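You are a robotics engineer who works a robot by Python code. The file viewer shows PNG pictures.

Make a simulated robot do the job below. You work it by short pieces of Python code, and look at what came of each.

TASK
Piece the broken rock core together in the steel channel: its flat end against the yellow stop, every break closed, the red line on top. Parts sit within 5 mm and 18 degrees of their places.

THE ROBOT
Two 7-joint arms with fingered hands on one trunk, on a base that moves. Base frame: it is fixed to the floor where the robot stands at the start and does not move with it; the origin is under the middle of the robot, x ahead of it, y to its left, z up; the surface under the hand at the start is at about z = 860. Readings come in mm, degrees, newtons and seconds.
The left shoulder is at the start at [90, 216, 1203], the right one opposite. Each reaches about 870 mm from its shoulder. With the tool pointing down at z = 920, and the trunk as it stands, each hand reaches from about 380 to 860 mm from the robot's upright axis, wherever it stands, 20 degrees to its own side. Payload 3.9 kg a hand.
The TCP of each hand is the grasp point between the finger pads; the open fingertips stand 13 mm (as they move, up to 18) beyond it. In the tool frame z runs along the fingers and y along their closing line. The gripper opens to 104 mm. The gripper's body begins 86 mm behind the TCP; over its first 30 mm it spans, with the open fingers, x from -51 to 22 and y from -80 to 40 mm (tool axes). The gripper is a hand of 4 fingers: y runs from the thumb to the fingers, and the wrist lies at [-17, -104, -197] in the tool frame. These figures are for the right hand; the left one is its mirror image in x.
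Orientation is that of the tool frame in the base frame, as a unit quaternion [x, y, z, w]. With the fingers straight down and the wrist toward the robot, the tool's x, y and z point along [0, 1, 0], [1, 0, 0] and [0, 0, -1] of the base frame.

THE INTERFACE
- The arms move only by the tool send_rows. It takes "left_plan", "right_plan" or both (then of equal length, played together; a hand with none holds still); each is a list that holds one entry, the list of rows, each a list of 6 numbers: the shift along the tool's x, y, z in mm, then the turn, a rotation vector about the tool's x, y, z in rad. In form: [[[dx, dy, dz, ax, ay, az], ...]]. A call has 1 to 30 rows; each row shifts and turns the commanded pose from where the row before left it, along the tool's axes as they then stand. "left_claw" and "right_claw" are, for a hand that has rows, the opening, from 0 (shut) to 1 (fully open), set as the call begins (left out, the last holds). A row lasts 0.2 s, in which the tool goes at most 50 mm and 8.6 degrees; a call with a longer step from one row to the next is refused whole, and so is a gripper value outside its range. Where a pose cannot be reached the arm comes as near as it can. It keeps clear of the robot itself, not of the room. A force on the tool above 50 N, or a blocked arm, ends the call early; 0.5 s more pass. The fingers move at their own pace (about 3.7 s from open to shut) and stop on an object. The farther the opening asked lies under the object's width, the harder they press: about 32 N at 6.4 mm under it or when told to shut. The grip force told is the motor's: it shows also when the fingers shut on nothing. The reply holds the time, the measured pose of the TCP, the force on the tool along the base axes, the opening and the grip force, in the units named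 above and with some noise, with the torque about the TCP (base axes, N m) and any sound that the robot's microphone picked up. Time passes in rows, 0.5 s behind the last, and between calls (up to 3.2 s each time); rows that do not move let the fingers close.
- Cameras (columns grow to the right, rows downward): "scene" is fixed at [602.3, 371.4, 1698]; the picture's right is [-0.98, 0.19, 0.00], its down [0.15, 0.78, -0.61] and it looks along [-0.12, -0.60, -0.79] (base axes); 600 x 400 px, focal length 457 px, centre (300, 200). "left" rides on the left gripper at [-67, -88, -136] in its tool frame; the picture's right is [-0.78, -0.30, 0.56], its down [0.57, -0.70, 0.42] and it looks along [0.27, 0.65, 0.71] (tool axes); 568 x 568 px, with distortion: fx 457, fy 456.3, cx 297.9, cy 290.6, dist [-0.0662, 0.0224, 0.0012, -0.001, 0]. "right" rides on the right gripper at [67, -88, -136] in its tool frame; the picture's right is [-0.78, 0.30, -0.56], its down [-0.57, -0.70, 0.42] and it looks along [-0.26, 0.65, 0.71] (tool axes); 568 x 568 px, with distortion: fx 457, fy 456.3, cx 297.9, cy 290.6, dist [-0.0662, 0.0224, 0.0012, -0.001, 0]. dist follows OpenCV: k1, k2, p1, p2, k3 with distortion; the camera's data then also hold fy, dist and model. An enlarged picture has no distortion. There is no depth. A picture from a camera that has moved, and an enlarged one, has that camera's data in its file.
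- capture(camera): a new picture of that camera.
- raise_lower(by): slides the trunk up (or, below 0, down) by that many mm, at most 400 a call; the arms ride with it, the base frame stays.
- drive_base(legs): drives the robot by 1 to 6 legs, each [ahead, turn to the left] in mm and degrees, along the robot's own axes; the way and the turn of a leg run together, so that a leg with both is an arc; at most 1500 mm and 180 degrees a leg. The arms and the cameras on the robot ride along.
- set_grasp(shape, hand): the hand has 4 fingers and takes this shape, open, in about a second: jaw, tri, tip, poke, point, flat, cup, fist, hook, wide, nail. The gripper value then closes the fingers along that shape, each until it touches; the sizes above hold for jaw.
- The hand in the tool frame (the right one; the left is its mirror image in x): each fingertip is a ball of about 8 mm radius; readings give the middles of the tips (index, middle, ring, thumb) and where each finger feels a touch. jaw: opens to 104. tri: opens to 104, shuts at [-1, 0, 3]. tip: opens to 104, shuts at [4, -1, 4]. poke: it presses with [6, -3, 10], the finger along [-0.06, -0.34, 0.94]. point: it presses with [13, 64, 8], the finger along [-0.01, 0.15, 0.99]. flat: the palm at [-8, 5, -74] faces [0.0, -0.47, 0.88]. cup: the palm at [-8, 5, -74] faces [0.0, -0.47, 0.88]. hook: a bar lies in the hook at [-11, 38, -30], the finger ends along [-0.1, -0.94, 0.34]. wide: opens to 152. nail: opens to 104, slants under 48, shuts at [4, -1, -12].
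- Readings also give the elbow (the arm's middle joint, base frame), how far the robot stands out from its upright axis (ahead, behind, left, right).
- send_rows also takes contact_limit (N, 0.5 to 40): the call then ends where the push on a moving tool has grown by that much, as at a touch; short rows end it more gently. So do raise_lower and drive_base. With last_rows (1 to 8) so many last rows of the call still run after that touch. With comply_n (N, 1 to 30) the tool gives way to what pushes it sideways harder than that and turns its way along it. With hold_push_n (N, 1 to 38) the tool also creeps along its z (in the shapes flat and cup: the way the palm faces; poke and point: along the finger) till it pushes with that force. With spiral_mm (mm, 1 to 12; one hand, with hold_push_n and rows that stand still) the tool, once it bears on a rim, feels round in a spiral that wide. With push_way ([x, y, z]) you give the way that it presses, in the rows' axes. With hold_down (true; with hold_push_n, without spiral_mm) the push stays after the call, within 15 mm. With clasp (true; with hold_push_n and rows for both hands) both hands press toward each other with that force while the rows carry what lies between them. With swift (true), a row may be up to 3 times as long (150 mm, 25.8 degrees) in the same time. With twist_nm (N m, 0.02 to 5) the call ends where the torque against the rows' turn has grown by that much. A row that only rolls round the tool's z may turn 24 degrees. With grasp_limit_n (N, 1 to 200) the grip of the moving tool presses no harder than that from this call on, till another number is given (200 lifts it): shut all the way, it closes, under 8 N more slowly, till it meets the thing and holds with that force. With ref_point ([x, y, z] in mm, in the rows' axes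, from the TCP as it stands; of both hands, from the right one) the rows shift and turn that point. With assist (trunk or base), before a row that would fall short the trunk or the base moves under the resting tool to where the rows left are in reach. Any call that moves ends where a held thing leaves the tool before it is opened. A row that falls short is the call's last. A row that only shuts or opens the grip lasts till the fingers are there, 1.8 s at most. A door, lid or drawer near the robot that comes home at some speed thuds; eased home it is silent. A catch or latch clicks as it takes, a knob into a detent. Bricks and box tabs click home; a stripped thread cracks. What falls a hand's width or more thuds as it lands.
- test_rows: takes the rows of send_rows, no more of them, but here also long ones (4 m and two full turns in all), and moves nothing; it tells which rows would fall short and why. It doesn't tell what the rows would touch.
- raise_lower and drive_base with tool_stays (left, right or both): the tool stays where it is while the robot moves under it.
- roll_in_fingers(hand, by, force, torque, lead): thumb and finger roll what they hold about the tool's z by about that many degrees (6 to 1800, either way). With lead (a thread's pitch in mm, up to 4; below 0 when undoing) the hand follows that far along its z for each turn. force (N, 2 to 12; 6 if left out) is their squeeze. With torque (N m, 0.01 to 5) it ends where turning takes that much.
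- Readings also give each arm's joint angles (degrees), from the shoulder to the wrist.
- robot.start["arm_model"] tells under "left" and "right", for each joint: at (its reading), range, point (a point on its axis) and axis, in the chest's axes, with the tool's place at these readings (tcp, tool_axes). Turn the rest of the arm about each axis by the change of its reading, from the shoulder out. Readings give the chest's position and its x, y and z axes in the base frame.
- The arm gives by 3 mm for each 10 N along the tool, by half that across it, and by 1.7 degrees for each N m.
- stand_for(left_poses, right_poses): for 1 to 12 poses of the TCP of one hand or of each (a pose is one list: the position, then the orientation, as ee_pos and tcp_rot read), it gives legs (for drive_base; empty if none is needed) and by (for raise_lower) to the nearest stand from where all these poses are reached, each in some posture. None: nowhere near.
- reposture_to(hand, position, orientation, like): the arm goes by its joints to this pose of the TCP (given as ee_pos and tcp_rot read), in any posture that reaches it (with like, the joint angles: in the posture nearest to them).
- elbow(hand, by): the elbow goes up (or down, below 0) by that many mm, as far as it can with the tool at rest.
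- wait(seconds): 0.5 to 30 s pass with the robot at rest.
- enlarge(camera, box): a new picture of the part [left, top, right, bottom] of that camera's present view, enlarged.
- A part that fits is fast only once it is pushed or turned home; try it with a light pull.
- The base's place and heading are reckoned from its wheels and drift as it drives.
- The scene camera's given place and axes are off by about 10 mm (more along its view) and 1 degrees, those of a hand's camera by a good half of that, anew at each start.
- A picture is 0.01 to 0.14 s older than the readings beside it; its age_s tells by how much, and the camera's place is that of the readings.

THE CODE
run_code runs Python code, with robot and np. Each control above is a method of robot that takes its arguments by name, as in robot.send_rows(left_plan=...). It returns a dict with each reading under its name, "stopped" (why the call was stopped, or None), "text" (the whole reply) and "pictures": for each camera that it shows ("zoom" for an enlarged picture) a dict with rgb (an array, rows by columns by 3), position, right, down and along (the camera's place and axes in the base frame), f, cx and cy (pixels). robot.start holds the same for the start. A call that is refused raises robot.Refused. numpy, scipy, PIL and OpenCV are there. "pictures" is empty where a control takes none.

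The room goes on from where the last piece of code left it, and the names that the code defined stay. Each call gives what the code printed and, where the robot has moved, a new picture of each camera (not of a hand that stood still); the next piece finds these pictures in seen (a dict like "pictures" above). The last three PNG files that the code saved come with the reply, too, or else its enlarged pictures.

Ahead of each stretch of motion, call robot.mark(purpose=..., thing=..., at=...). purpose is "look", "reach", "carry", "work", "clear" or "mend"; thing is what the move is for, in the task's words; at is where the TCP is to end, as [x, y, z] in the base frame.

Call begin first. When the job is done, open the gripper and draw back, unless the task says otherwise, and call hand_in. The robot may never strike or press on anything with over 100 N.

Request:
begin()

```text
The code runs in /workdir/runs/start0.
t: 0.0
left_ee_pos: [537.5, -9.0, 1213.9]
left_tcp_rot: [0.707, 0.707, 0.001, 0.0]
left_contact_force: [0.1, -0.3, -0.6]
left_torque: [0.02, 0.0, 0.01]
left_gripper_width: 103.6
left_grasp_force: 0.0
left_shape: jaw
left_fingertips: [[-12.8, 59.0, 3.5], [11.4, 60.8, 3.6], [34.7, 60.1, -0.2], [0.4, -60.4, 0.6]]
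left_joint angles: [100.5, 48.3, -56.0, 90.2, -105.5, 96.9, -119.4]
left_elbow: [342.8, 321.4, 1301.3]
right_ee_pos: [474.4, -377.1, 1187.5]
right_tcp_rot: [0.707, 0.707, 0.0, 0.0]
right_contact_force: [0.5, 0.6, 1.1]
right_torque: [0.01, -0.02, 0.0]
right_gripper_width: 103.5
right_grasp_force: 0.1
right_shape: jaw
right_fingertips: [[11.9, 59.8, 3.4], [-10.5, 60.0, 3.9], [-35.4, 58.6, -0.1], [0.3, -60.7, 1.2]]
right_joint angles: [28.0, 61.2, 21.6, 125.4, 67.8, -115.0, 29.5]
right_elbow: [199.0, -470.1, 1087.8]
trunk travel left (down, up): [-632.0, 308.0]
robot x, y, heading: [0.1, -1.0, -0.1]
stands out: [616.0, 235.0, 392.0, 549.0]
chest position: [-0.0, -0.8, 1179.5]
chest axes: [[1.0, 0.0, -0.0002], [0.0, 1.0, 0.0001], [0.0002, -0.0001, 1.0]]
at 0 s; pictures: scene, right, left
```

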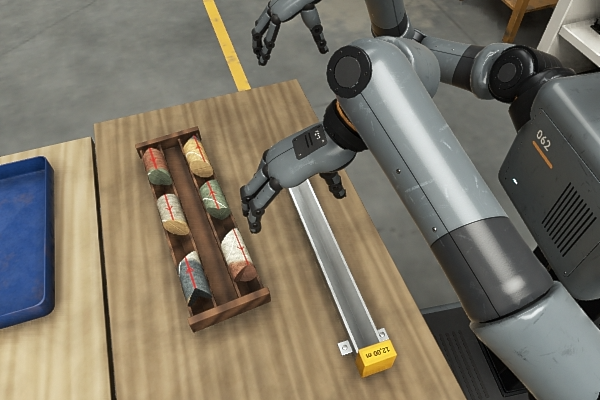

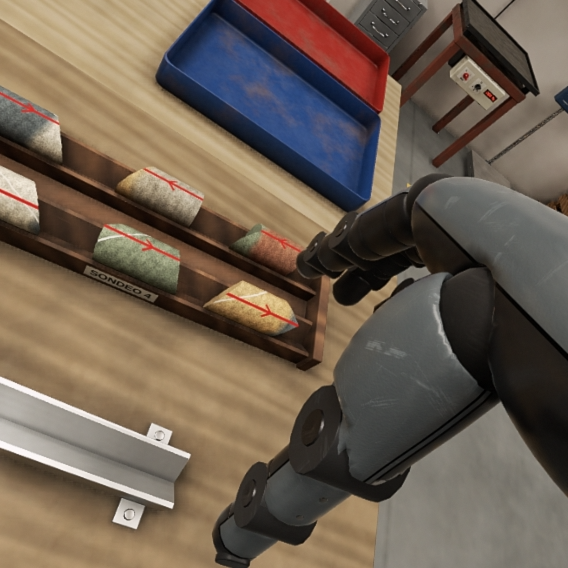

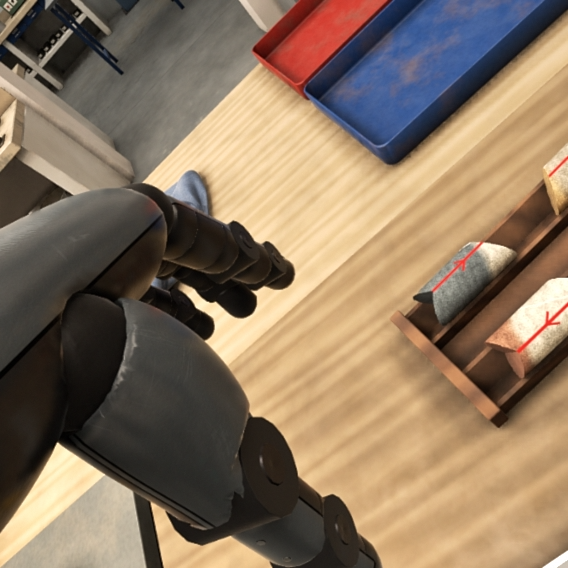

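```python
from PIL import Image
import json
print(robot.start.keys())
for k,p in robot.start['pictures'].items():
    print(k,{a:(b if a!='rgb' else b.shape) for a,b in p.items()})
print(robot.start['arm_model'])
Z={}
def zoom(cam,box,name):
    r=robot.enlarge(camera=cam,box=box)
    p=r['pictures']['zoom']; Z[name]=p
    Image.fromarray(p['rgb']).save(name+'.png')
    print(name,{a:(b if a!='rgb' else b.shape) for a,b in p.items()})
    return p
zoom('scene',[110,110,330,340],'s_tray')
zoom('scene',[250,160,450,390],'s_chan')
```

```text
dict_keys(['stopped', 'text', 't', 'left_ee_pos', 'left_tcp_rot', 'left_contact_force', 'left_torque', 'left_gripper_width', 'left_grasp_force', 'left_shape', 'left_fingertips', 'left_joint angles', 'left_elbow', 'right_ee_pos', 'right_tcp_rot', 'right_contact_force', 'right_torque', 'right_gripper_width', 'right_grasp_force', 'right_shape', 'right_fingertips', 'right_joint angles', 'right_elbow', 'trunk travel left (down, up)', 'robot x, y, heading', 'stands out', 'chest position', 'chest axes', 'pictures', 'arm_model'])
scene {'position': array([ 602.3,  371.4, 1698. ]), 'right': array([-0.9812,  0.193 ,  0.    ]), 'down': array([ 0.1533,  0.7793, -0.6076]), 'along': array([-0.1173, -0.5962, -0.7942]), 'f': 456.9, 'cx': 300.0, 'cy': 200.0, 'age_s': 0.07, 'rgb': (400, 600, 3)}
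right {'position': array([ 387.3, -308.9, 1324.9]), 'right': array([ 0.2952, -0.776 ,  0.5575]), 'down': array([-0.7008, -0.5724, -0.4258]), 'along': array([ 0.6494, -0.265 , -0.7127]), 'f': 457.0, 'cx': 297.9, 'cy': 290.6, 'fy': 456.3, 'dist': array([-0.0662,  0.0224,  0.0012, -0.001 ,  0.    ]), 'model': 'radial', 'age_s': 0.041, 'rgb': (568, 568, 3)}
left {'position': array([ 449.9,  -77.3, 1351.9]), 'right': array([-0.2966, -0.7752, -0.5578]), 'down': array([-0.7004,  0.5736, -0.4248]), 'along': array([ 0.6493,  0.2647, -0.713 ]), 'f': 457.0, 'cx': 297.9, 'cy': 290.6, 'fy': 456.3, 'dist': array([-0.0662,  0.0224,  0.0012, -0.001 ,  0.    ]), 'model': 'radial', 'age_s': 0.029, 'rgb': (568, 568, 3)}
{'left': {'at': [100.48, 48.34, -55.98, 90.16, -105.49, 96.9, -119.44], 'range': [[-66.0, 170.0], [-23.0, 147.0], [-147.0, 147.0], [2.0, 144.0], [-164.0, 164.0], [-115.0, 115.0], [-172.0, 172.0]], 'point': [[69.8, 153.7, 0.1], [90.0, 216.0, 23.3], [163.0, 254.9, 49.4], [342.8, 319.9, 122.2], [402.5, 238.9, 173.7], [433.3, 8.3, 231.8], [466.4, 8.3, 187.9]], 'axis': [[0.0001, -0.9554, -0.2954], [-0.1821, -0.2905, 0.9394], [-0.8415, -0.4482, -0.3018], [0.4356, -0.2323, -0.8697], [-0.3173, 0.8645, -0.3898], [0.6954, 0.4916, 0.5242], [-0.602, 0.0001, 0.7985]], 'slides': [False, False, False, False, False, False, False], 'tcp': [537.7, -8.6, 35.2], 'tool_axes': [[0.0, 1.0, -0.0002], [1.0, 0.0, 0.0002], [0.0002, -0.0002, -1.0]]}, 'right': {'at': [28.02, 61.16, 21.6, 125.41, 67.78, -115.02, 29.51], 'range': [[-66.0, 170.0], [-23.0, 147.0], [-147.0, 147.0], [2.0, 144.0], [-164.0, 164.0], [-115.0, 115.0], [-172.0, 172.0]], 'point': [[69.8, -153.4, 0.1], [79.4, -222.2, 2.4], [108.8, -296.0, -32.4], [198.1, -470.0, -92.6], [259.3, -443.0, -1.4], [370.5, -393.1, 205.1], [403.6, -393.1,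 161.2]], 'axis': [[-0.0001, -0.9553, 0.2956], [-0.8827, -0.1389, -0.4489], [0.3381, -0.8511, -0.4017], [-0.6283, -0.5219, 0.5769], [0.3752, 0.4464, 0.8124], [0.3934, -0.8702, 0.2965], [0.6019, -0.0001, -0.7986]], 'slides': [False, False, False, False, False, False, False], 'tcp': [474.9, -376.3, 8.6], 'tool_axes': [[0.0, 1.0, -0.0001], [1.0, 0.0, 0.0001], [0.0001, -0.0001, -1.0]]}}
s_tray {'position': array([ 602.3,  371.4, 1698. ]), 'right': array([-0.9812,  0.193 ,  0.    ]), 'down': array([ 0.1533,  0.7793, -0.6076]), 'along': array([-0.1173, -0.5962, -0.7942]), 'f': 794.6, 'cx': 439.1, 'cy': 156.5, 'age_s': 0.07, 'rgb': (400, 600, 3)}
s_chan {'position': array([ 602.3,  371.4, 1698. ]), 'right': array([-0.9812,  0.193 ,  0.    ]), 'down': array([ 0.1533,  0.7793, -0.6076]), 'along': array([-0.1173, -0.5962, -0.7942]), 'f': 794.6, 'cx': 213.0, 'cy': 69.6, 'age_s': 0.07, 'rgb': (400, 600, 3)}
at 0 s; pictures: s_tray.png, s_chan.png
```

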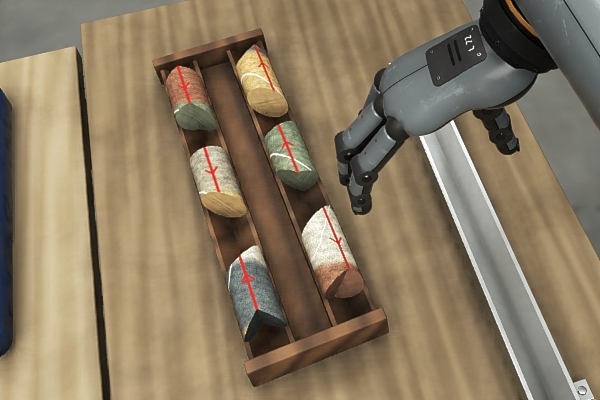

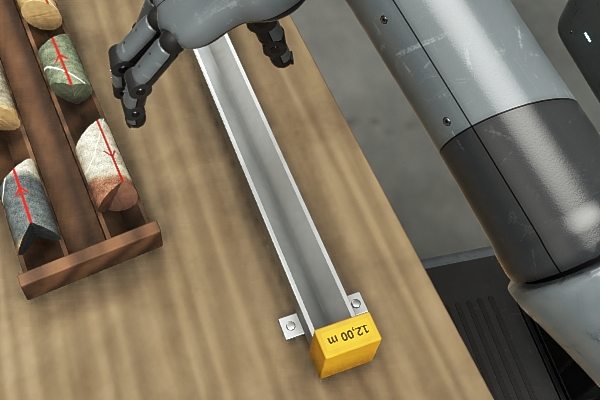

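```python
def zoom(cam,box,name,save=False):
    r=robot.enlarge(camera=cam,box=box)
    p=r['pictures']['zoom']; Z[name]=p
    if save: Image.fromarray(p['rgb']).save(name+'.png')
    return p
cs={'A':(156,166),'B':(172,214),'C':(194,280),'D':(198,158),'E':(214,199),'F':(238,255)}
ims=[]
for k,(u,v) in cs.items():
    p=zoom('scene',[u-54,v-36,u+54,v+36],'s'+k)
    ims.append(p['rgb'][:,100:500])
Image.fromarray(np.vstack([np.hstack(ims[:3]),np.hstack(ims[3:])])).save('pieces_scene.png')
cs={'A':(268,248),'B':(162,195),'C':(45,120),'D':(252,308),'E':(138,258),'F':(45,200)}
ims=[]
for k,(u,v) in cs.items():
    u=max(u,55)
    p=zoom('right',[u-55,v-55,u+55,v+55],'r'+k)
    ims.append(p['rgb'])
Image.fromarray(np.vstack([np.hstack(ims[:3]),np.hstack(ims[3:])])).save('pieces_right.png')
cs={'C':(465,280),'F':(513,325),'B':(513,180)}
ims=[]
for k,(u,v) in cs.items():
    p=zoom('left',[u-55,v-55,u+55,v+55],'l'+k)
    ims.append(p['rgb'])
Image.fromarray(np.hstack(ims)).save('pieces_left.png')
```

```text
at 0 s; pictures: pieces_scene.png, pieces_right.png, pieces_left.png
```

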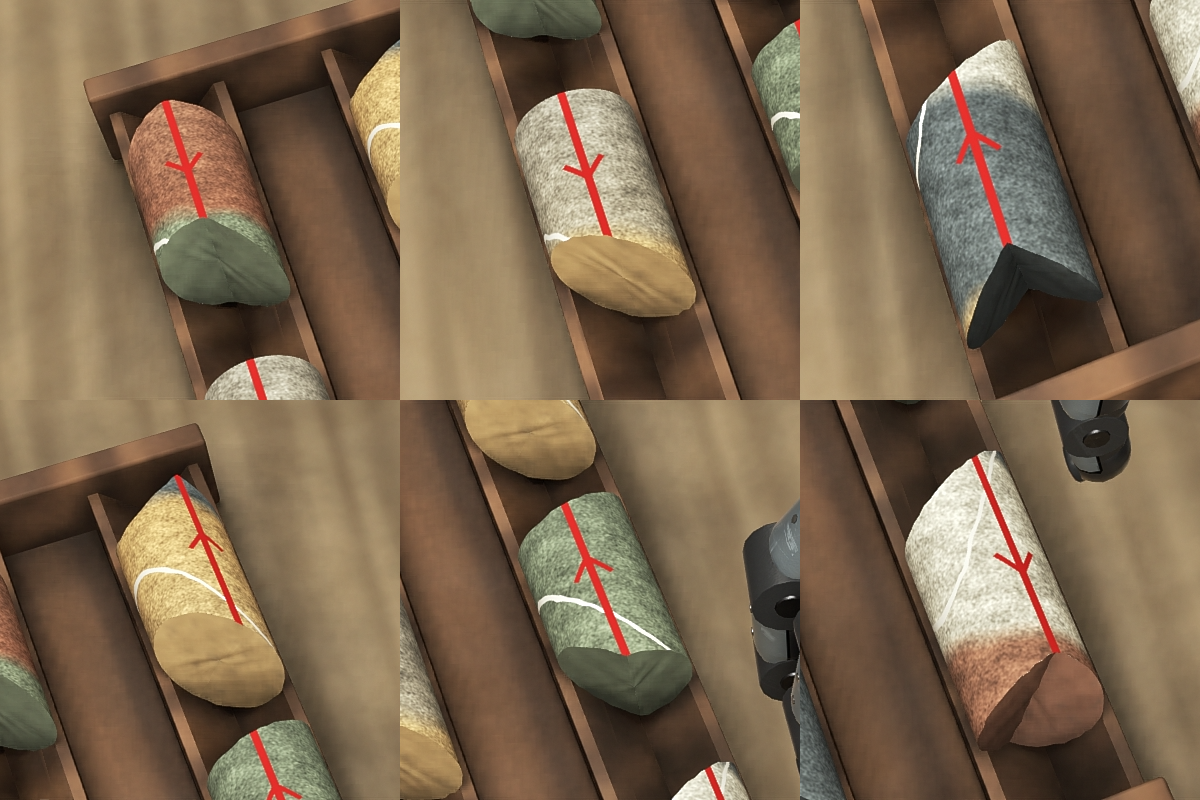

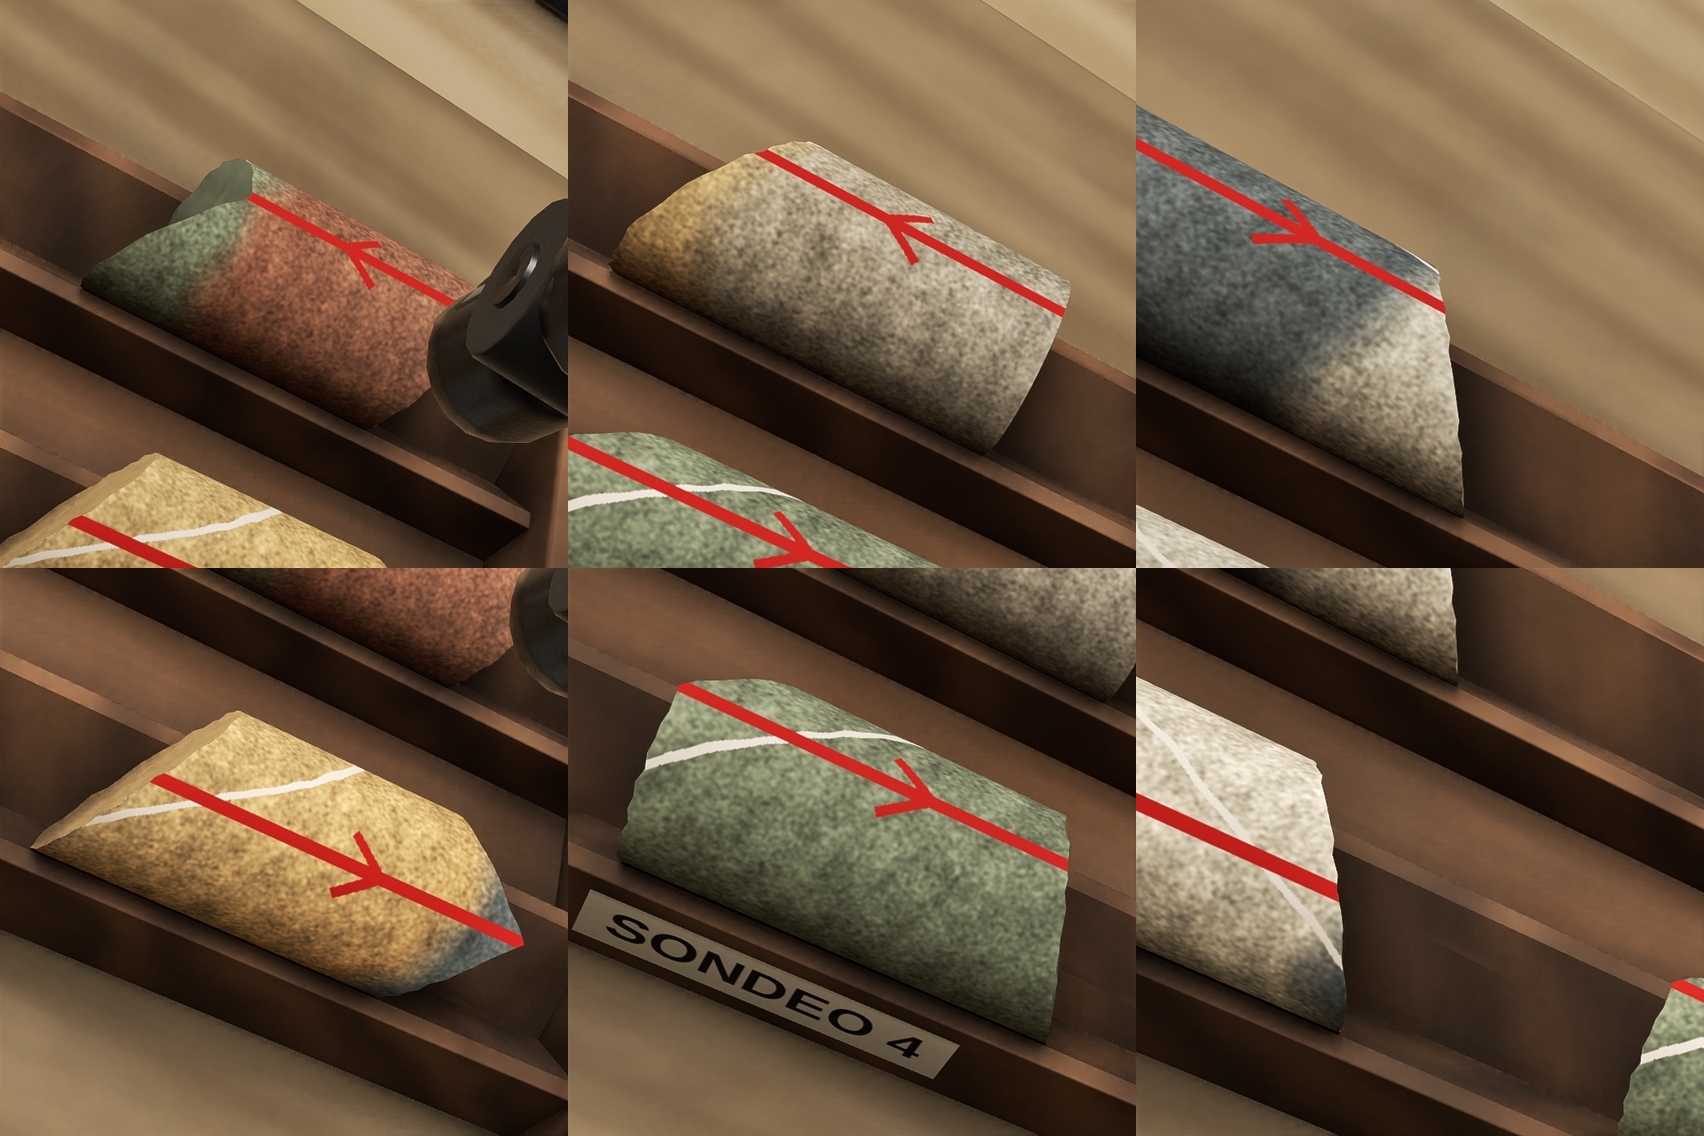

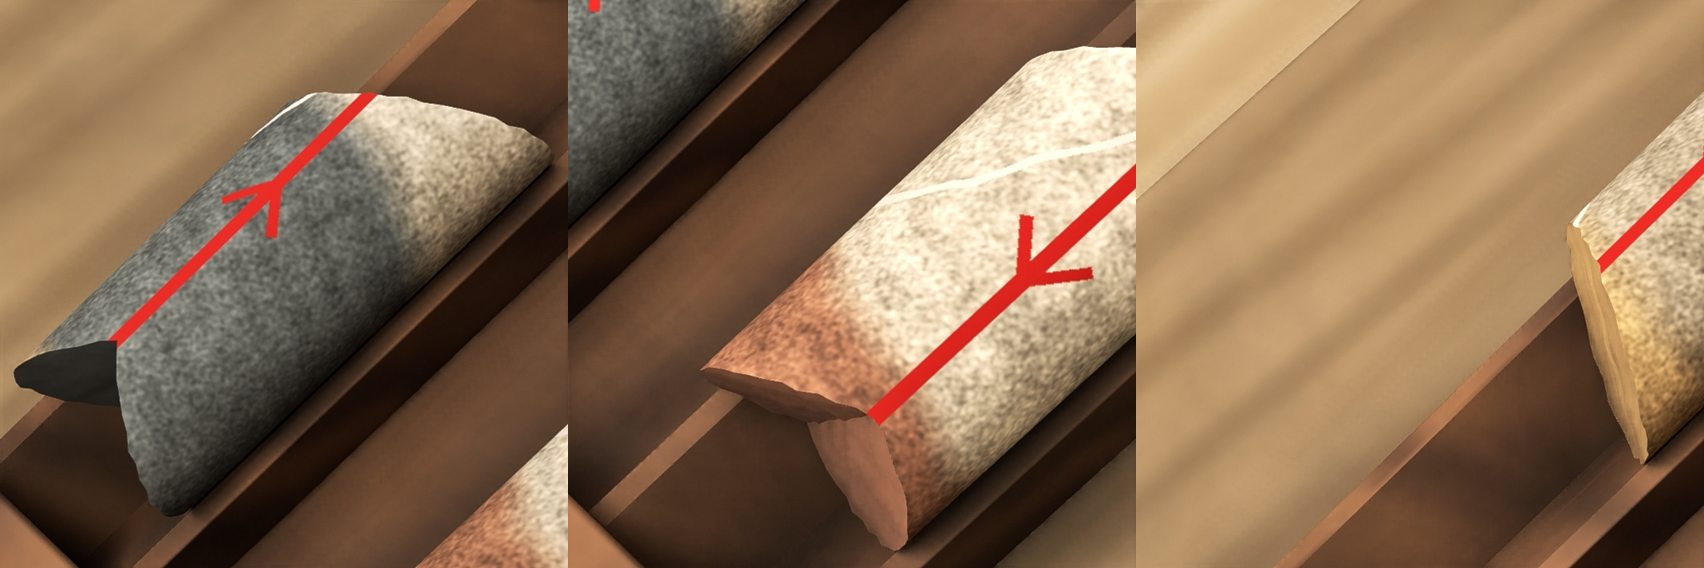

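```python
from PIL import ImageDraw
import cv2
from scipy.spatial.transform import Rotation as Rot
def grid(p,step=50):
    im=Image.fromarray(p['rgb'].copy()); d=ImageDraw.Draw(im)
    W,H=im.size
    for x in range(0,W,step):
        d.line([(x,0),(x,6)],fill=(0,255,255)); d.text((x+2,6),str(x),fill=(0,255,255))
    for y in range(0,H,step):
        d.line([(0,y),(6,y)],fill=(0,255,255)); d.text((8,y),str(y),fill=(0,255,255))
    return np.array(im)
a=zoom('scene',[315,315,423,387],'s_stop')
b=zoom('scene',[178,268,286,340],'s_trayL')
c=zoom('scene',[120,112,228,184],'s_trayR')
d=zoom('scene',[235,165,355,245],'s_lhand')
Image.fromarray(np.vstack([np.hstack([a['rgb'],b['rgb']]),np.hstack([c['rgb'],d['rgb']])])).save('m1.png')
a=zoom('right',[90,415,210,535],'r_chend')
b=zoom('right',[235,260,355,380],'r_trayR')
Image.fromarray(np.hstack([a['rgb'],b['rgb']])).save('m2.png')
a=zoom('left',[385,300,520,435],'l_trayL')
b=zoom('left',[200,210,320,330],'l_fing')
Image.fromarray(np.hstack([a['rgb'],b['rgb']])).save('m3.png')
```

```text
at 0 s; pictures: m1.png, m2.png, m3.png
```

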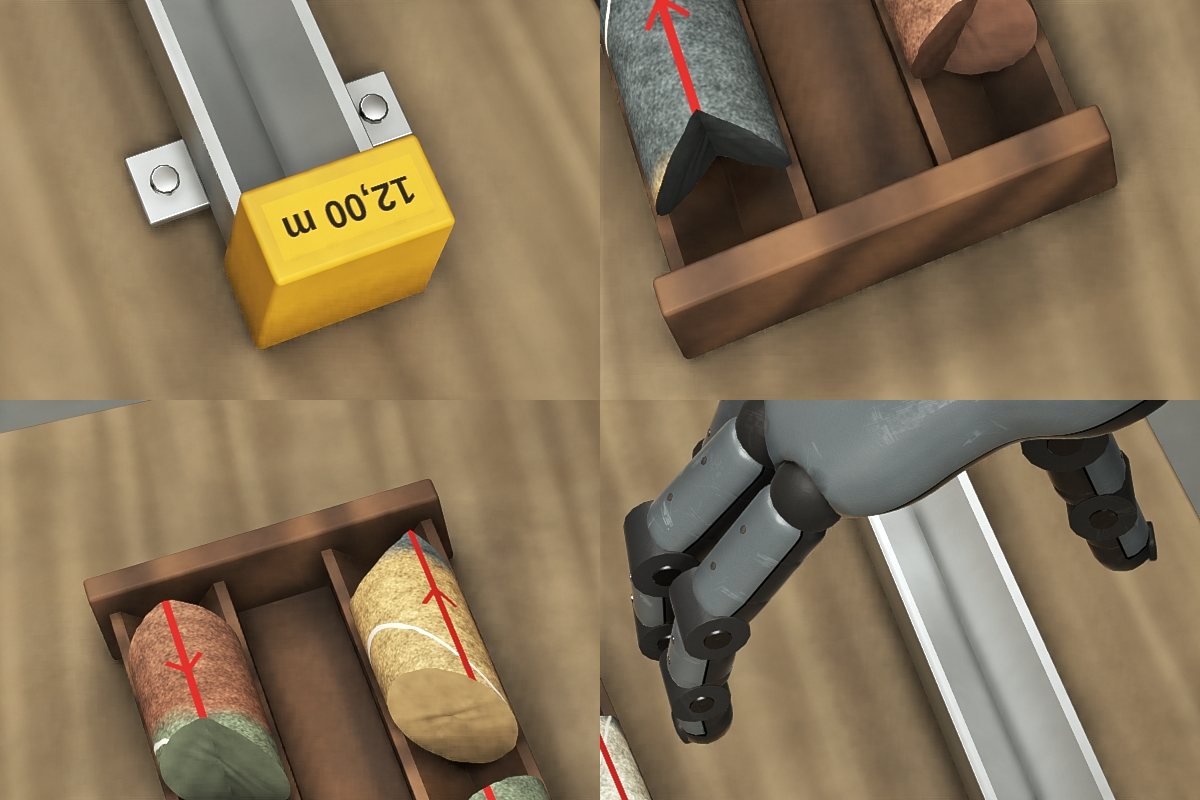

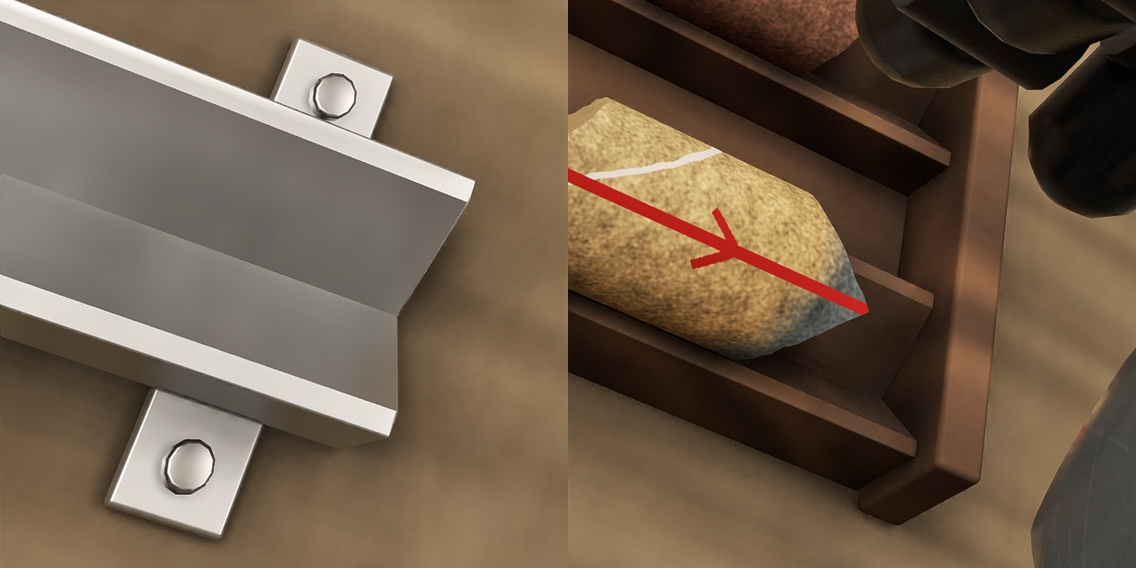

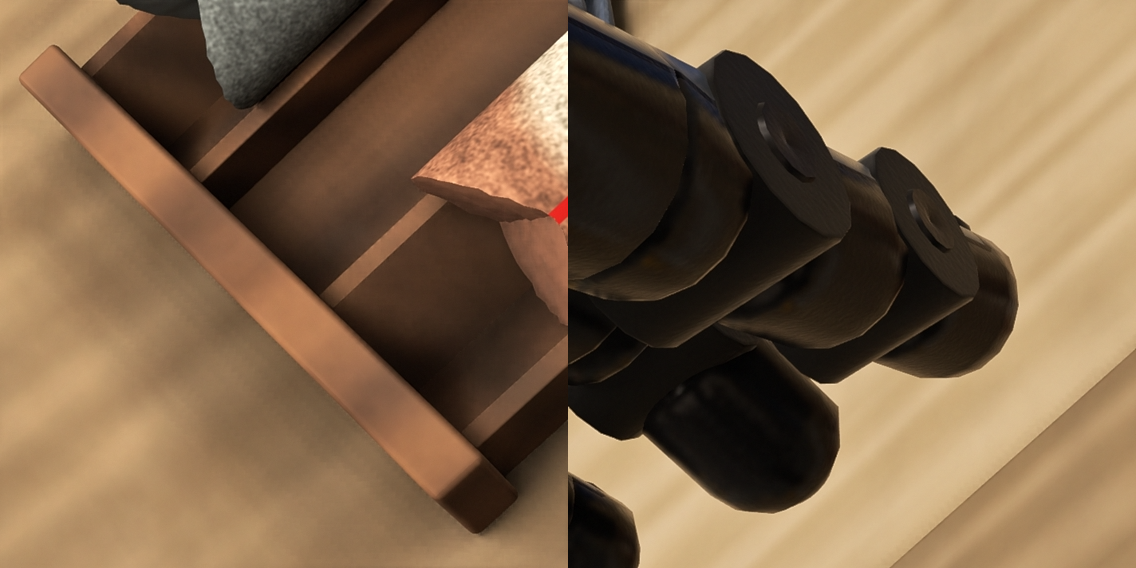

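```python
from scipy.optimize import least_squares
np.set_printoptions(precision=1,suppress=True,linewidth=160)
def camR(p): 
    M=np.array([p['right'],p['down'],p['along']]).T
    U,_,Vt=np.linalg.svd(M); return U@Vt
CAL={'scene':np.zeros(6),'left':np.zeros(6),'right':np.zeros(6)}
def pose_of(p,cal):
    R=camR(p); return np.array(p['position'])+R@cal[:3], R@Rot.from_rotvec(np.radians(cal[3:])).as_matrix()
def proj(p,X,cal):
    c,R=pose_of(p,cal); q=(np.asarray(X,float)-c)@R
    x=q[...,0]/q[...,2]; y=q[...,1]/q[...,2]
    if p.get('dist') is not None:
        k1,k2,p1,p2,k3=p['dist']; r2=x*x+y*y; s=1+k1*r2+k2*r2**2+k3*r2**3
        x,y=x*s+2*p1*x*y+p2*(r2+2*x*x), y*s+p1*(r2+2*y*y)+2*p2*x*y
    return np.stack([p['cx']+p['f']*x,p['cy']+p.get('fy',p['f'])*y],-1)
def ray(p,uv,cal):
    c,R=pose_of(p,cal)
    x=(uv[0]-p['cx'])/p['f']; y=(uv[1]-p['cy'])/p.get('fy',p['f'])
    if p.get('dist') is not None:
        x,y=cv2.undistortPoints(np.array([[[x,y]]]),np.eye(3),np.array(p['dist']))[0,0]
    d=R@np.array([x,y,1.]); return c,d/np.linalg.norm(d)
CN={'s':'scene','l':'left','r':'right'}
def onz(name,uv,z):
    c,d=ray(Z[name],uv,CAL[CN[name[0]]]); return c+d*(z-c[2])/d[2]
OBS=[('sA','At',266,101),('sA','Aa',288,172),('sA','Ah',303,217),
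('sB','Bt',262,93),('sB','Ba',288,177),('sB','Bh',307,236),
('sC','Ch',252,71),('sC','Ca',272,133),('sC','Ct',307,244),
('sD','Dh',278,76),('sD','Da',303,136),('sD','Dt',338,223),
('sE','Eh',266,104),('sE','Ea',288,158),('sE','Et',326,255),
('sF','Ft',275,57),('sF','Fa',323,171),('sF','Fh',357,252),
('rA','Ah',250,197),('rA','Aa',346,247),
('rB','Bh',761-568,152),('rB','Ba',890-568,220),('rB','Bt',1064-568,313),
('rC','Ca',1320-1136,240),('rC','Ch',1445-1136,308),
('rD','Dt',157,778-568),('rD','Da',382,878-568),('rD','Dh',522,941-568),
('rE','Et',680-568,686-568),('rE','Ea',935-568,803-568),('rE','Eh',1067-568,864-568),
('rF','Ft',1338-1136,893-568),
('lC','Ct',113,343),('lC','Ca',277,185),('lC','Ch',369,94),
('lF','Fh',873-568,417),('lF','Fa',1024-568,279),('lB','Bh',1600-1136,268),
('s_trayL','T1',65,316),('s_trayL','T2',53,279),('s_trayL','T3',496,105),('s_trayL','T4',511,138),('s_trayL','T5',517,185),
('l_trayL','T1',18,79),('l_trayL','T2',54,43),('l_trayL','T3',484,458),('l_trayL','T4',438,503),('l_trayL','T5',476,534),
('s_trayR','T6',432,79),('s_trayR','T7',438,99),('r_trayR','T6',412,484),('r_trayR','T7',366,464)]
def tri(obs):
    A=np.zeros((3,3));b=np.zeros(3)
    for n,u,v in obs:
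        c,d=ray(Z[n],(u,v),CAL[CN[n[0]]]); M=np.eye(3)-np.outer(d,d); A+=M;b+=M@c
    return np.linalg.solve(A,b)
def bundle(OBS,extra=None):
    names=sorted({o[1] for o in OBS}); 
    X0=np.array([tri([(o[0],o[2],o[3]) for o in OBS if o[1]==n]) for n in names])
    def un(x): return {'scene':x[:6],'left':x[6:12],'right':x[12:18]},dict(zip(names,x[18:].reshape(-1,3)))
    def res(x):
        cal,P=un(x); r=[]
        for n,k,u,v in OBS:
            p=Z[n]; dist=np.linalg.norm(P[k]-p['position'])
            r+=list((proj(p,P[k],cal[CN[n[0]]])-[u,v])*dist/p['f']/0.6)
        r+=list(cal['scene']/[8,8,14,.8,.8,.8])+list(cal['left']/[4,4,6,.45,.45,.45])+list(cal['right']/[4,4,6,.45,.45,.45])
        if extra: r+=list(extra(cal,P))
        return np.array(r)
    s=least_squares(res,np.r_[CAL['scene'],CAL['left'],CAL['right'],X0.ravel()],loss='soft_l1')
    cal,P=un(s.x); return cal,P,res(s.x)
print({k:v for k,v in Z['rA'].items() if k!='rgb'})
cal,P,r=bundle(OBS,lambda cal,P:[(P['T1'][2]-P['T4'][2])/.5,(P['T3'][2]-P['T7'][2])/.5,(P['T2'][2]-P['T6'][2])/.5])
print({k:np.round(v,2).tolist() for k,v in cal.items()}); print(np.abs(r).max(),r.std())
for k,v in P.items(): print(k,v)
CAL.update(cal)
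```

```text
{'position': array([ 387.3, -308.9, 1324.9]), 'right': array([ 0.3, -0.8,  0.6]), 'down': array([-0.7, -0.6, -0.4]), 'along': array([ 0.6, -0.3, -0.7]), 'f': 2344.5, 'cx': 437.9, 'cy': 504.2, 'age_s': 0.041}
{'scene': [-3.16, -3.82, -0.87, 0.41, -0.24, 0.08], 'left': [0.09, -0.62, 4.36, -0.06, -0.02, -0.17], 'right': [-1.02, 0.81, -6.21, -0.0, -0.36, 0.15]}
1.0790688346914965 0.3198942984361605
Aa [ 802.7 -405.4  921. ]
Ah [ 796.4 -378.1  921.1]
At [ 371.5 1290.1 2580.6]
Ba [ 769.1 -254.6  921.1]
Bh [ 762.2 -224.8  921.3]
Bt [ 778.1 -297.8  921.7]
Ca [ 735.6 -104.7  921.7]
Ch [ 740.9 -130.3  922.5]
Ct [725.4 -58.8 922.2]
Da [ 698.8 -435.4  918.4]
Dh [ 707.1 -473.   919.3]
Dt [ 686.7 -380.2  918.7]
Ea [ 677.6 -287.1  922.1]
Eh [ 683.9 -316.1  922.8]
Et [ 666.3 -235.6  922.3]
Fa [ 629.5 -127.   919.2]
Fh [621.7 -91.6 919.2]
Ft [ 641.2 -179.6  919.3]
T1 [743.8   0.4 895.9]
T2 [747.1 -13.5 895.9]
T3 [591.9 -48.6 895.4]
T4 [588.4 -34.7 895.9]
T5 [588.7 -34.8 858.8]
T6 [ 699.1 -531.1  896. ]
T7 [ 696.9 -517.2  895.4]
at 0 s; pictures: none, as the robot has not moved
```

```python
OBS=[o for o in OBS if o[1]!='At']
P['At']=onz('sA',(266,101),921.1)
ut=P['T6']-P['T4']; ut[2]=0; ut/=np.linalg.norm(ut); vt=np.array([-ut[1],ut[0],0])
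print('tray dir',np.round(ut,4).tolist(),np.degrees(np.arctan2(vt[1],vt[0])))
Ot=(P['T2']+P['T3'])/2; Ot[2]=0
def T(x): return np.array([(x-Ot)@ut,(x-Ot)@vt,x[2]])
for k,v in P.items(): print(k,T(v))
# lane rim points at the +y board
for nm,a,b in [('far outer',(75,271),(86,72)),('far inner',(211,216),(196,177)),('near inner',(344,162),(327,302)),('near outer',(470,112),(469,441))]:
    print(nm,T(tri([('s_trayL',*a),('l_trayL',*b)])))
# channel
print('right cam, channel end')
for nm,uv,zs in [('tab near corner1',(110,503),[862]),('tab near corner2',(221,536),[862]),('tab far c1',(298,38),[862]),('tab far c2',(393,76),[862]),('screw near',(189,466),[864]),('screw far',(334,95),[864]),('V bottom',(398,317),[862,866,870]),('far rim out',(475,182),[878,882,886]),('far rim in',(468,202),[882,886,890]),('near rim in',(396,411),[882,886,890]),('near rim out',(389,436),[878,882,886])]:
    print(nm,[onz('r_chend',uv,z) for z in zs])
print('scene, stop')
for nm,uv,zs in [('screw far',(165,178),[864]),('screw near',(373,106),[864]),('tab far c1',(124,157),[862]),('tab far c2',(150,224),[862]),('tab near c1',(384,71),[862]),('stop bottom far',(260,349),[859]),('stop bottom near',(425,290),[859]),('stop bottom far in',(224,260),[859]),('stop top far out',(276,285),[900,910,920]),('stop top near out',(455,222),[900,910,920]),('stop top far in',(241,194),[900,910,920]),('stop top near in',(414,134),[900,910,920])]:
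    print(nm,[onz('s_stop',uv,z) for z in zs])
```

```text
tray dir [0.2177, -0.976, 0.0] 12.574477331076721
Aa [394.3  48.5 921. ]
Ah [366.4  48.3 921.1]
At [438.9  48.  921.1]
Ba [239.9  48.5 921.1]
Bh [209.2  48.3 921.3]
Bt [284.   47.9 921.7]
Ca [ 86.3  48.5 921.7]
Ch [112.4  48.1 922.5]
Ct [ 39.2  48.5 922.2]
Da [401.  -59.4 918.4]
Dh [439.5 -59.5 919.3]
Dt [344.5 -59.2 918.7]
Ea [251.7 -47.9 922.1]
Eh [281.3 -48.  922.8]
Et [198.9 -47.7 922.3]
Fa [ 85.  -60.  919.2]
Fh [ 48.7 -59.9 919.2]
Ft [138.8 -60.  919.3]
T1 [-14.6  79.3 895.9]
T2 [ -0.2  79.6 895.9]
T3 [  0.2 -79.6 895.4]
T4 [-14.1 -80.  895.9]
T5 [-14.  -79.7 858.8]
T6 [494.5 -80.  896. ]
T7 [480.4 -79.1 895.4]
far outer [  1.5  71.4 888.8]
far inner [  1.7  23.4 890.3]
near inner [  2.2 -25.2 890.3]
near outer [  1.9 -72.  891.5]
right cam, channel end
tab near corner1 [array([ 446.8, -400. ,  862. ])]
tab near corner2 [array([ 450. , -422.7,  862. ])]
tab far c1 [array([ 540.7, -387.1,  862. ])]
tab far c2 [array([ 543.9, -410. ,  862. ])]
screw near [array([ 457.9, -410. ,  864. ])]
screw far [array([ 533.3, -399.9,  864. ])]
V bottom [array([ 500.4, -435.7,  862. ]), array([ 499.3, -434.6,  866. ]), array([ 498.3, -433.5,  870. ])]
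far rim out [array([ 527.4, -433.6,  878. ]), array([ 526.1, -432.5,  882. ]), array([ 524.9, -431.3,  886. ])]
far rim in [array([ 521.8, -433. ,  882. ]), array([ 520.6, -431.9,  886. ]), array([ 519.3, -430.7,  890. ])]
near rim in [array([ 479.7, -438.4,  882. ]), array([ 478.9, -437.2,  886. ]), array([ 478., -436.,  890.])]
near rim out [array([ 476. , -440.5,  878. ]), array([ 475.2, -439.3,  882. ]), array([ 474.3, -438.1,  886. ])]
scene, stop
screw far [array([468.7,  84.9, 864. ])]
screw near [array([393.2,  74.5, 864. ])]
tab far c1 [array([480.2,  74.6, 862. ])]
tab far c2 [array([477.2,  98.2, 862. ])]
tab near c1 [array([385.3,  62.6, 862. ])]
stop bottom far [array([451.9, 143.2, 859. ])]
stop bottom near [array([393.9, 135.5, 859. ])]
stop bottom far in [array([455.7, 113.4, 859. ])]
stop top far out [array([449.2, 136.4, 900. ]), array([451.1, 139.3, 910. ]), array([453.1, 142.2, 920. ])]
stop top near out [array([388.3, 128.4, 900. ]), array([391. , 131.4, 910. ]), array([393.7, 134.4, 920. ])]
stop top far in [array([452.2, 106.7, 900. ]), array([454.1, 110. , 910. ]), array([456. , 113.3, 920. ])]
stop top near in [array([392.2,  98.6, 900. ]), array([394.8, 102. , 910. ]), array([397.5, 105.3, 920. ])]
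at 0 s; pictures: none, as the robot has not moved
```

```python
def Tinv(s,v,z): return Ot+ut*s+vt*v+np.array([0,0,z])
lane={'A':48.3,'B':48.3,'C':48.3,'D':-47.9,'E':-47.9,'F':-47.9}
# silhouettes -> lines in the (v,z) plane
sil=[('sA',(228,155)),('sA',(370,220)),('sB',(216,140)),('sB',(370,205)),('sC',(230,225)),('sC',(360,175)),('rB',(950-568,217)),('rC',(1280-1136,181)),('rA',(350,220)),('lC',(140,250)),
('sD',(236,205)),('sD',(352,198)),('sE',(238,205)),('sE',(355,175)),('sF',(240,245)),('sF',(350,165)),('rD',(340,757-568)),('rE',(920-568,745-568)),('rF',(1220-1136,717-568)),('lF',(850-568,232))]
rows=[]
for n,uv in sil:
    c,d=ray(Z[n],uv,CAL[CN[n[0]]]); c2=T(c)[1:]; d2=np.array([d@vt,d[2]]); d2/=np.linalg.norm(d2)
    nn=np.array([-d2[1],d2[0]]); dist=(np.array([lane[n[1]],898.3])-c2)@nn
    print(n,uv,round(abs(dist),1),np.round(-nn*np.sign(dist),2).tolist())
```

```text
sA (228, 155) 22.4 [1.0, 0.06]
sA (370, 220) 24.8 [-1.0, 0.0]
sB (216, 140) 22.7 [1.0, 0.06]
sB (370, 205) 25.2 [-1.0, 0.0]
sC (230, 225) 23.8 [1.0, 0.06]
sC (360, 175) 23.5 [-1.0, -0.0]
rB (382, 217) 23.3 [0.71, 0.7]
rC (144, 181) 23.8 [0.71, 0.7]
rA (350, 220) 22.4 [0.72, 0.7]
lC (140, 250) 23.2 [0.83, 0.55]
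sD (236, 205) 24.0 [1.0, -0.06]
sD (352, 198) 22.8 [-0.99, 0.12]
sE (238, 205) 23.0 [1.0, -0.06]
sE (355, 175) 24.4 [-0.99, 0.12]
sF (240, 245) 23.4 [1.0, -0.06]
sF (350, 165) 24.2 [-0.99, 0.12]
rD (340, 189) 24.0 [0.8, 0.6]
rE (352, 177) 24.1 [0.8, 0.6]
rF (84, 149) 23.8 [0.8, 0.6]
lF (282, 232) 23.5 [0.91, 0.4]
at 0 s; pictures: none, as the robot has not moved
```

```python
RC=23.8; ZA=898.5
roll0={'A':0,'B':0,'C':0,'D':-29,'E':0,'F':-30.3}  # toward +vt positive
sgn={'A':-1,'B':-1,'C':1,'D':1,'E':1,'F':-1}
PF={}
for k in 'ABCDEF':
    st=T(P[k+'t'])[0]; sh=T(P[k+'h'])[0]
    a=ut*sgn[k]; up=np.cos(np.radians(roll0[k]))*np.array([0,0,1.])+np.sin(np.radians(roll0[k]))*vt
    PF[k]=dict(o=Tinv(st,lane[k],ZA),a=a,up=up,side=np.cross(up,a),L=abs(sh-st))
    print(k,PF[k]['L'])
def unwrap(name,fr,sc=3,s0=-40,s1=130):
    p=Z[name]; cal=CAL[CN[name[0]]]
    S,TH=np.meshgrid(np.arange(s0,s1,1/sc),np.radians(np.arange(-180,180,1.)))
    N=np.cos(TH)[...,None]*fr['up']+np.sin(TH)[...,None]*fr['side']
    X=fr['o']+S[...,None]*fr['a']+RC*N
    uv=proj(p,X,cal).astype(np.float32)
    im=cv2.remap(p['rgb'],uv[...,0],uv[...,1],cv2.INTER_LINEAR)
    vis=((pose_of(p,cal)[0]-X)*N).sum(-1)>0
    im[~vis]=0
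    for s in range(s0,s1,10):
        im[::4,int((s-s0)*sc)]=(0,255,255) if s%50 else (255,0,255)
    for t in (90,180,270): im[t,::4]=(0,255,255)
    return im[40:320]
rowsI=[]
for k in 'BDCFAE':
    rowsI.append(np.hstack([unwrap(c+k,PF[k]) if c+k in Z else np.zeros((280,510,3),np.uint8) for c in 'srl']))
Image.fromarray(np.vstack(rowsI[:3])).save('u1.png');Image.fromarray(np.vstack(rowsI[3:])).save('u2.png')
```

```text
A 72.54151367923407
B 74.74156590290599
C 73.21455574740244
D 95.02748215546416
E 82.34317459424187
F 90.13845084075288
at 0 s; pictures: u1.png, u2.png
```

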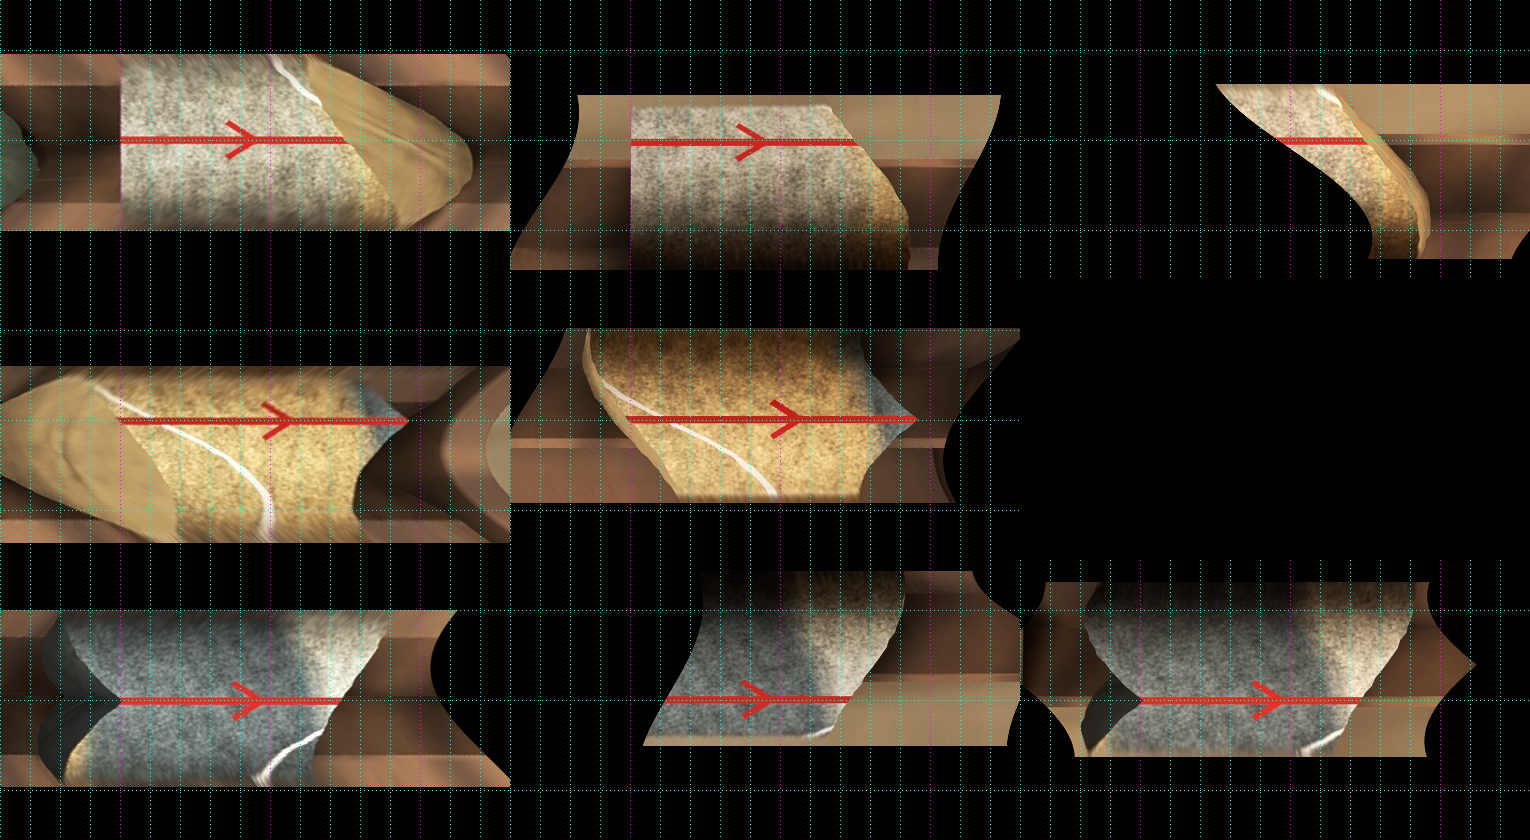

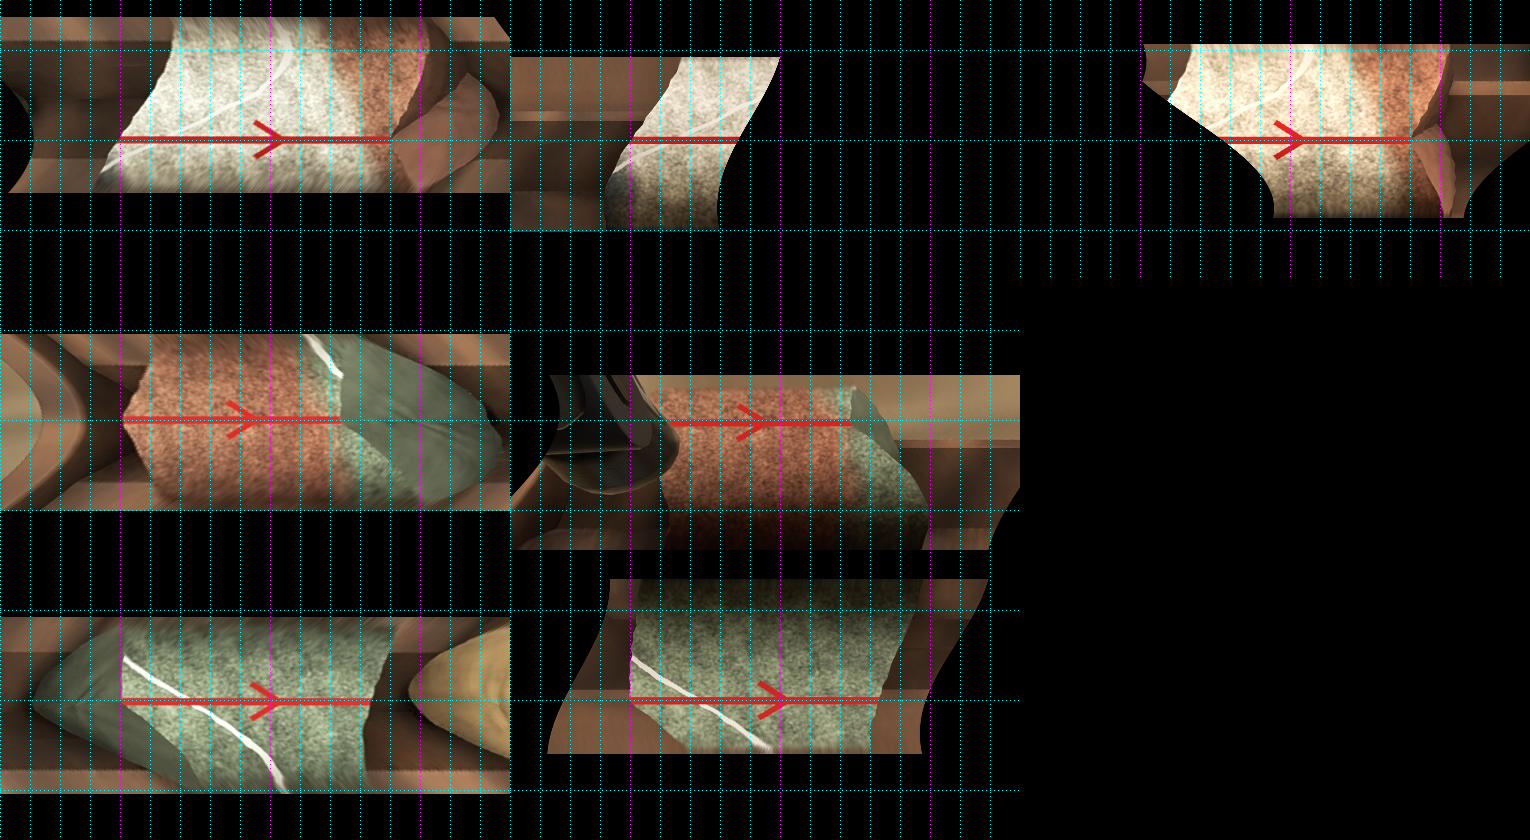

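```python
from scipy.spatial.transform import Slerp
EZ=np.array([0,0,1.])
uc=np.array([0.1321,-0.9912,0]); uc/=np.linalg.norm(uc); vc=np.array([-uc[1],uc[0],0]); Oc=np.array([426.9,109.3,0]); ZC=899.5
def Cinv(s,v,z): return Oc+uc*s+vc*v+EZ*z
def C(x): return np.array([(x-Oc)@uc,(x-Oc)@vc,x[2]])
def toolR(ydir,tilt=0):
    # tilt>0: the hand leans toward the thumb's side
    y=np.array(ydir,float); z=-EZ; t=np.radians(tilt)
    y2=np.cos(t)*y+np.sin(t)*EZ; z2=np.cos(t)*z+np.sin(t)*y
    return np.array([np.cross(y2,z2),y2,z2]).T
def yawR(deg,tilt=0): return toolR([np.cos(np.radians(deg)),np.sin(np.radians(deg)),0],tilt)
YT=np.degrees(np.arctan2(vt[1],vt[0])); YC=np.degrees(np.arctan2(vc[1],vc[0]))
last=dict(robot.start)
def cur(h='right'): return np.array(last[h+'_ee_pos'],float),Rot.from_quat(last[h+'_tcp_rot']).as_matrix()
def rows_from(poses,start):
    p,R=start; out=[]
    for q,S in poses:
        out.append([float(v) for v in np.r_[R.T@(q-p),Rot.from_matrix(R.T@S).as_rotvec()]]); p,R=q,S
    return out
def test(poses,h='right'):
    r=robot.test_rows(**{h+'_plan':[rows_from(poses,cur(h))]}); return r['text']
sp=robot.start['pictures']['scene']; Z['s0']=sp; Z['r0']=robot.start['pictures']['right']; Z['l0']=robot.start['pictures']['left']
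print('table edge',onz('s0',(297,81),859),onz('s0',(466,398),859),onz('s0',(95,124),859))
gB=PF['B']['o']+PF['B']['a']*38+EZ*8
pB=Cinv(45,0,ZC+8)
print(test([(gB+EZ*80,yawR(YT)),(gB,yawR(YT)),(gB+EZ*80,yawR(YT)),((gB+pB)/2+EZ*100,yawR(100)),(pB+EZ*80,yawR(YC+180)),(pB,yawR(YC+180))]))
print(test([(gB+EZ*80,yawR(YT)),(gB,yawR(YT)),(gB+EZ*80,yawR(YT)),((gB+pB)/2+EZ*100,yawR(-80)),(pB+EZ*80,yawR(YC+180)),(pB,yawR(YC+180))]))
gA=PF['A']['o']+PF['A']['a']*48+EZ*8
print(test([(gA+EZ*80,yawR(YT)),(gA,yawR(YT))]))
print(test([(Cinv(115,0,ZC+88),yawR(YC,-20)),(Cinv(115,0,ZC+8),yawR(YC,-20)),(Cinv(200,0,ZC+88),yawR(YC,0)),(Cinv(200,0,ZC+8),yawR(YC,0))]))
print(test([(np.array([470,380,1190.]),yawR(0))],'left'))
```

```text
table edge [ 407.4 -708.2  859. ] [283.1 211.3 859. ] [ 973.9 -635.   859. ]
right hand would fall short: row 5, 6 (row 5: the arm would meet the other arm; short by 134.0 mm and 50.0 degrees; another posture of the arm reaches the last pose; with assist the robot looks for a place from which the rows are in reach)
right fingertips at the last pose, as now bent (base frame): [[377.0, 46.0, 905.0], [373.0, 68.0, 904.0], [370.0, 92.0, 908.0], [493.0, 73.0, 907.0]]
right hand would fall short: row 4, 5, 6 (row 4: the arm would meet the other arm; short by 61.0 mm and 24.0 degrees; another posture of the arm reaches the last pose; with assist the robot looks for a place from which the rows are in reach)
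right fingertips at the last pose, as now bent (base frame): [[377.0, 46.0, 905.0], [373.0, 68.0, 904.0], [370.0, 92.0, 908.0], [493.0, 73.0, 907.0]]
right hand would fall short: row 1, 2 (row 1: the arm is stretched; short by 10.0 mm and 0.0 degrees; no clear posture reaches the last pose from here; it does with the base 100.0 mm ahead and 0.0 to the left; it does with the tool turned by [-16.0, -25.0, 0.0] degrees about the base axes; with assist the robot looks for a place from which the rows are in reach)
right fingertips at the last pose, as now bent (base frame): [[857.0, -377.0, 904.0], [863.0, -399.0, 903.0], [868.0, -423.0, 907.0], [744.0, -414.0, 906.0]]
every row is in reach
right fingertips at the last pose, as now bent (base frame): [[511.0, -69.0, 905.0], [515.0, -91.0, 904.0], [517.0, -115.0, 908.0], [395.0, -96.0, 907.0]]
every row is in reach
left fingertips at the last pose, as now bent (base frame): [[529.0, 368.0, 1187.0], [530.0, 391.0, 1186.0], [530.0, 415.0, 1190.0], [410.0, 380.0, 1189.0]]
at 0 s; pictures: scene
```

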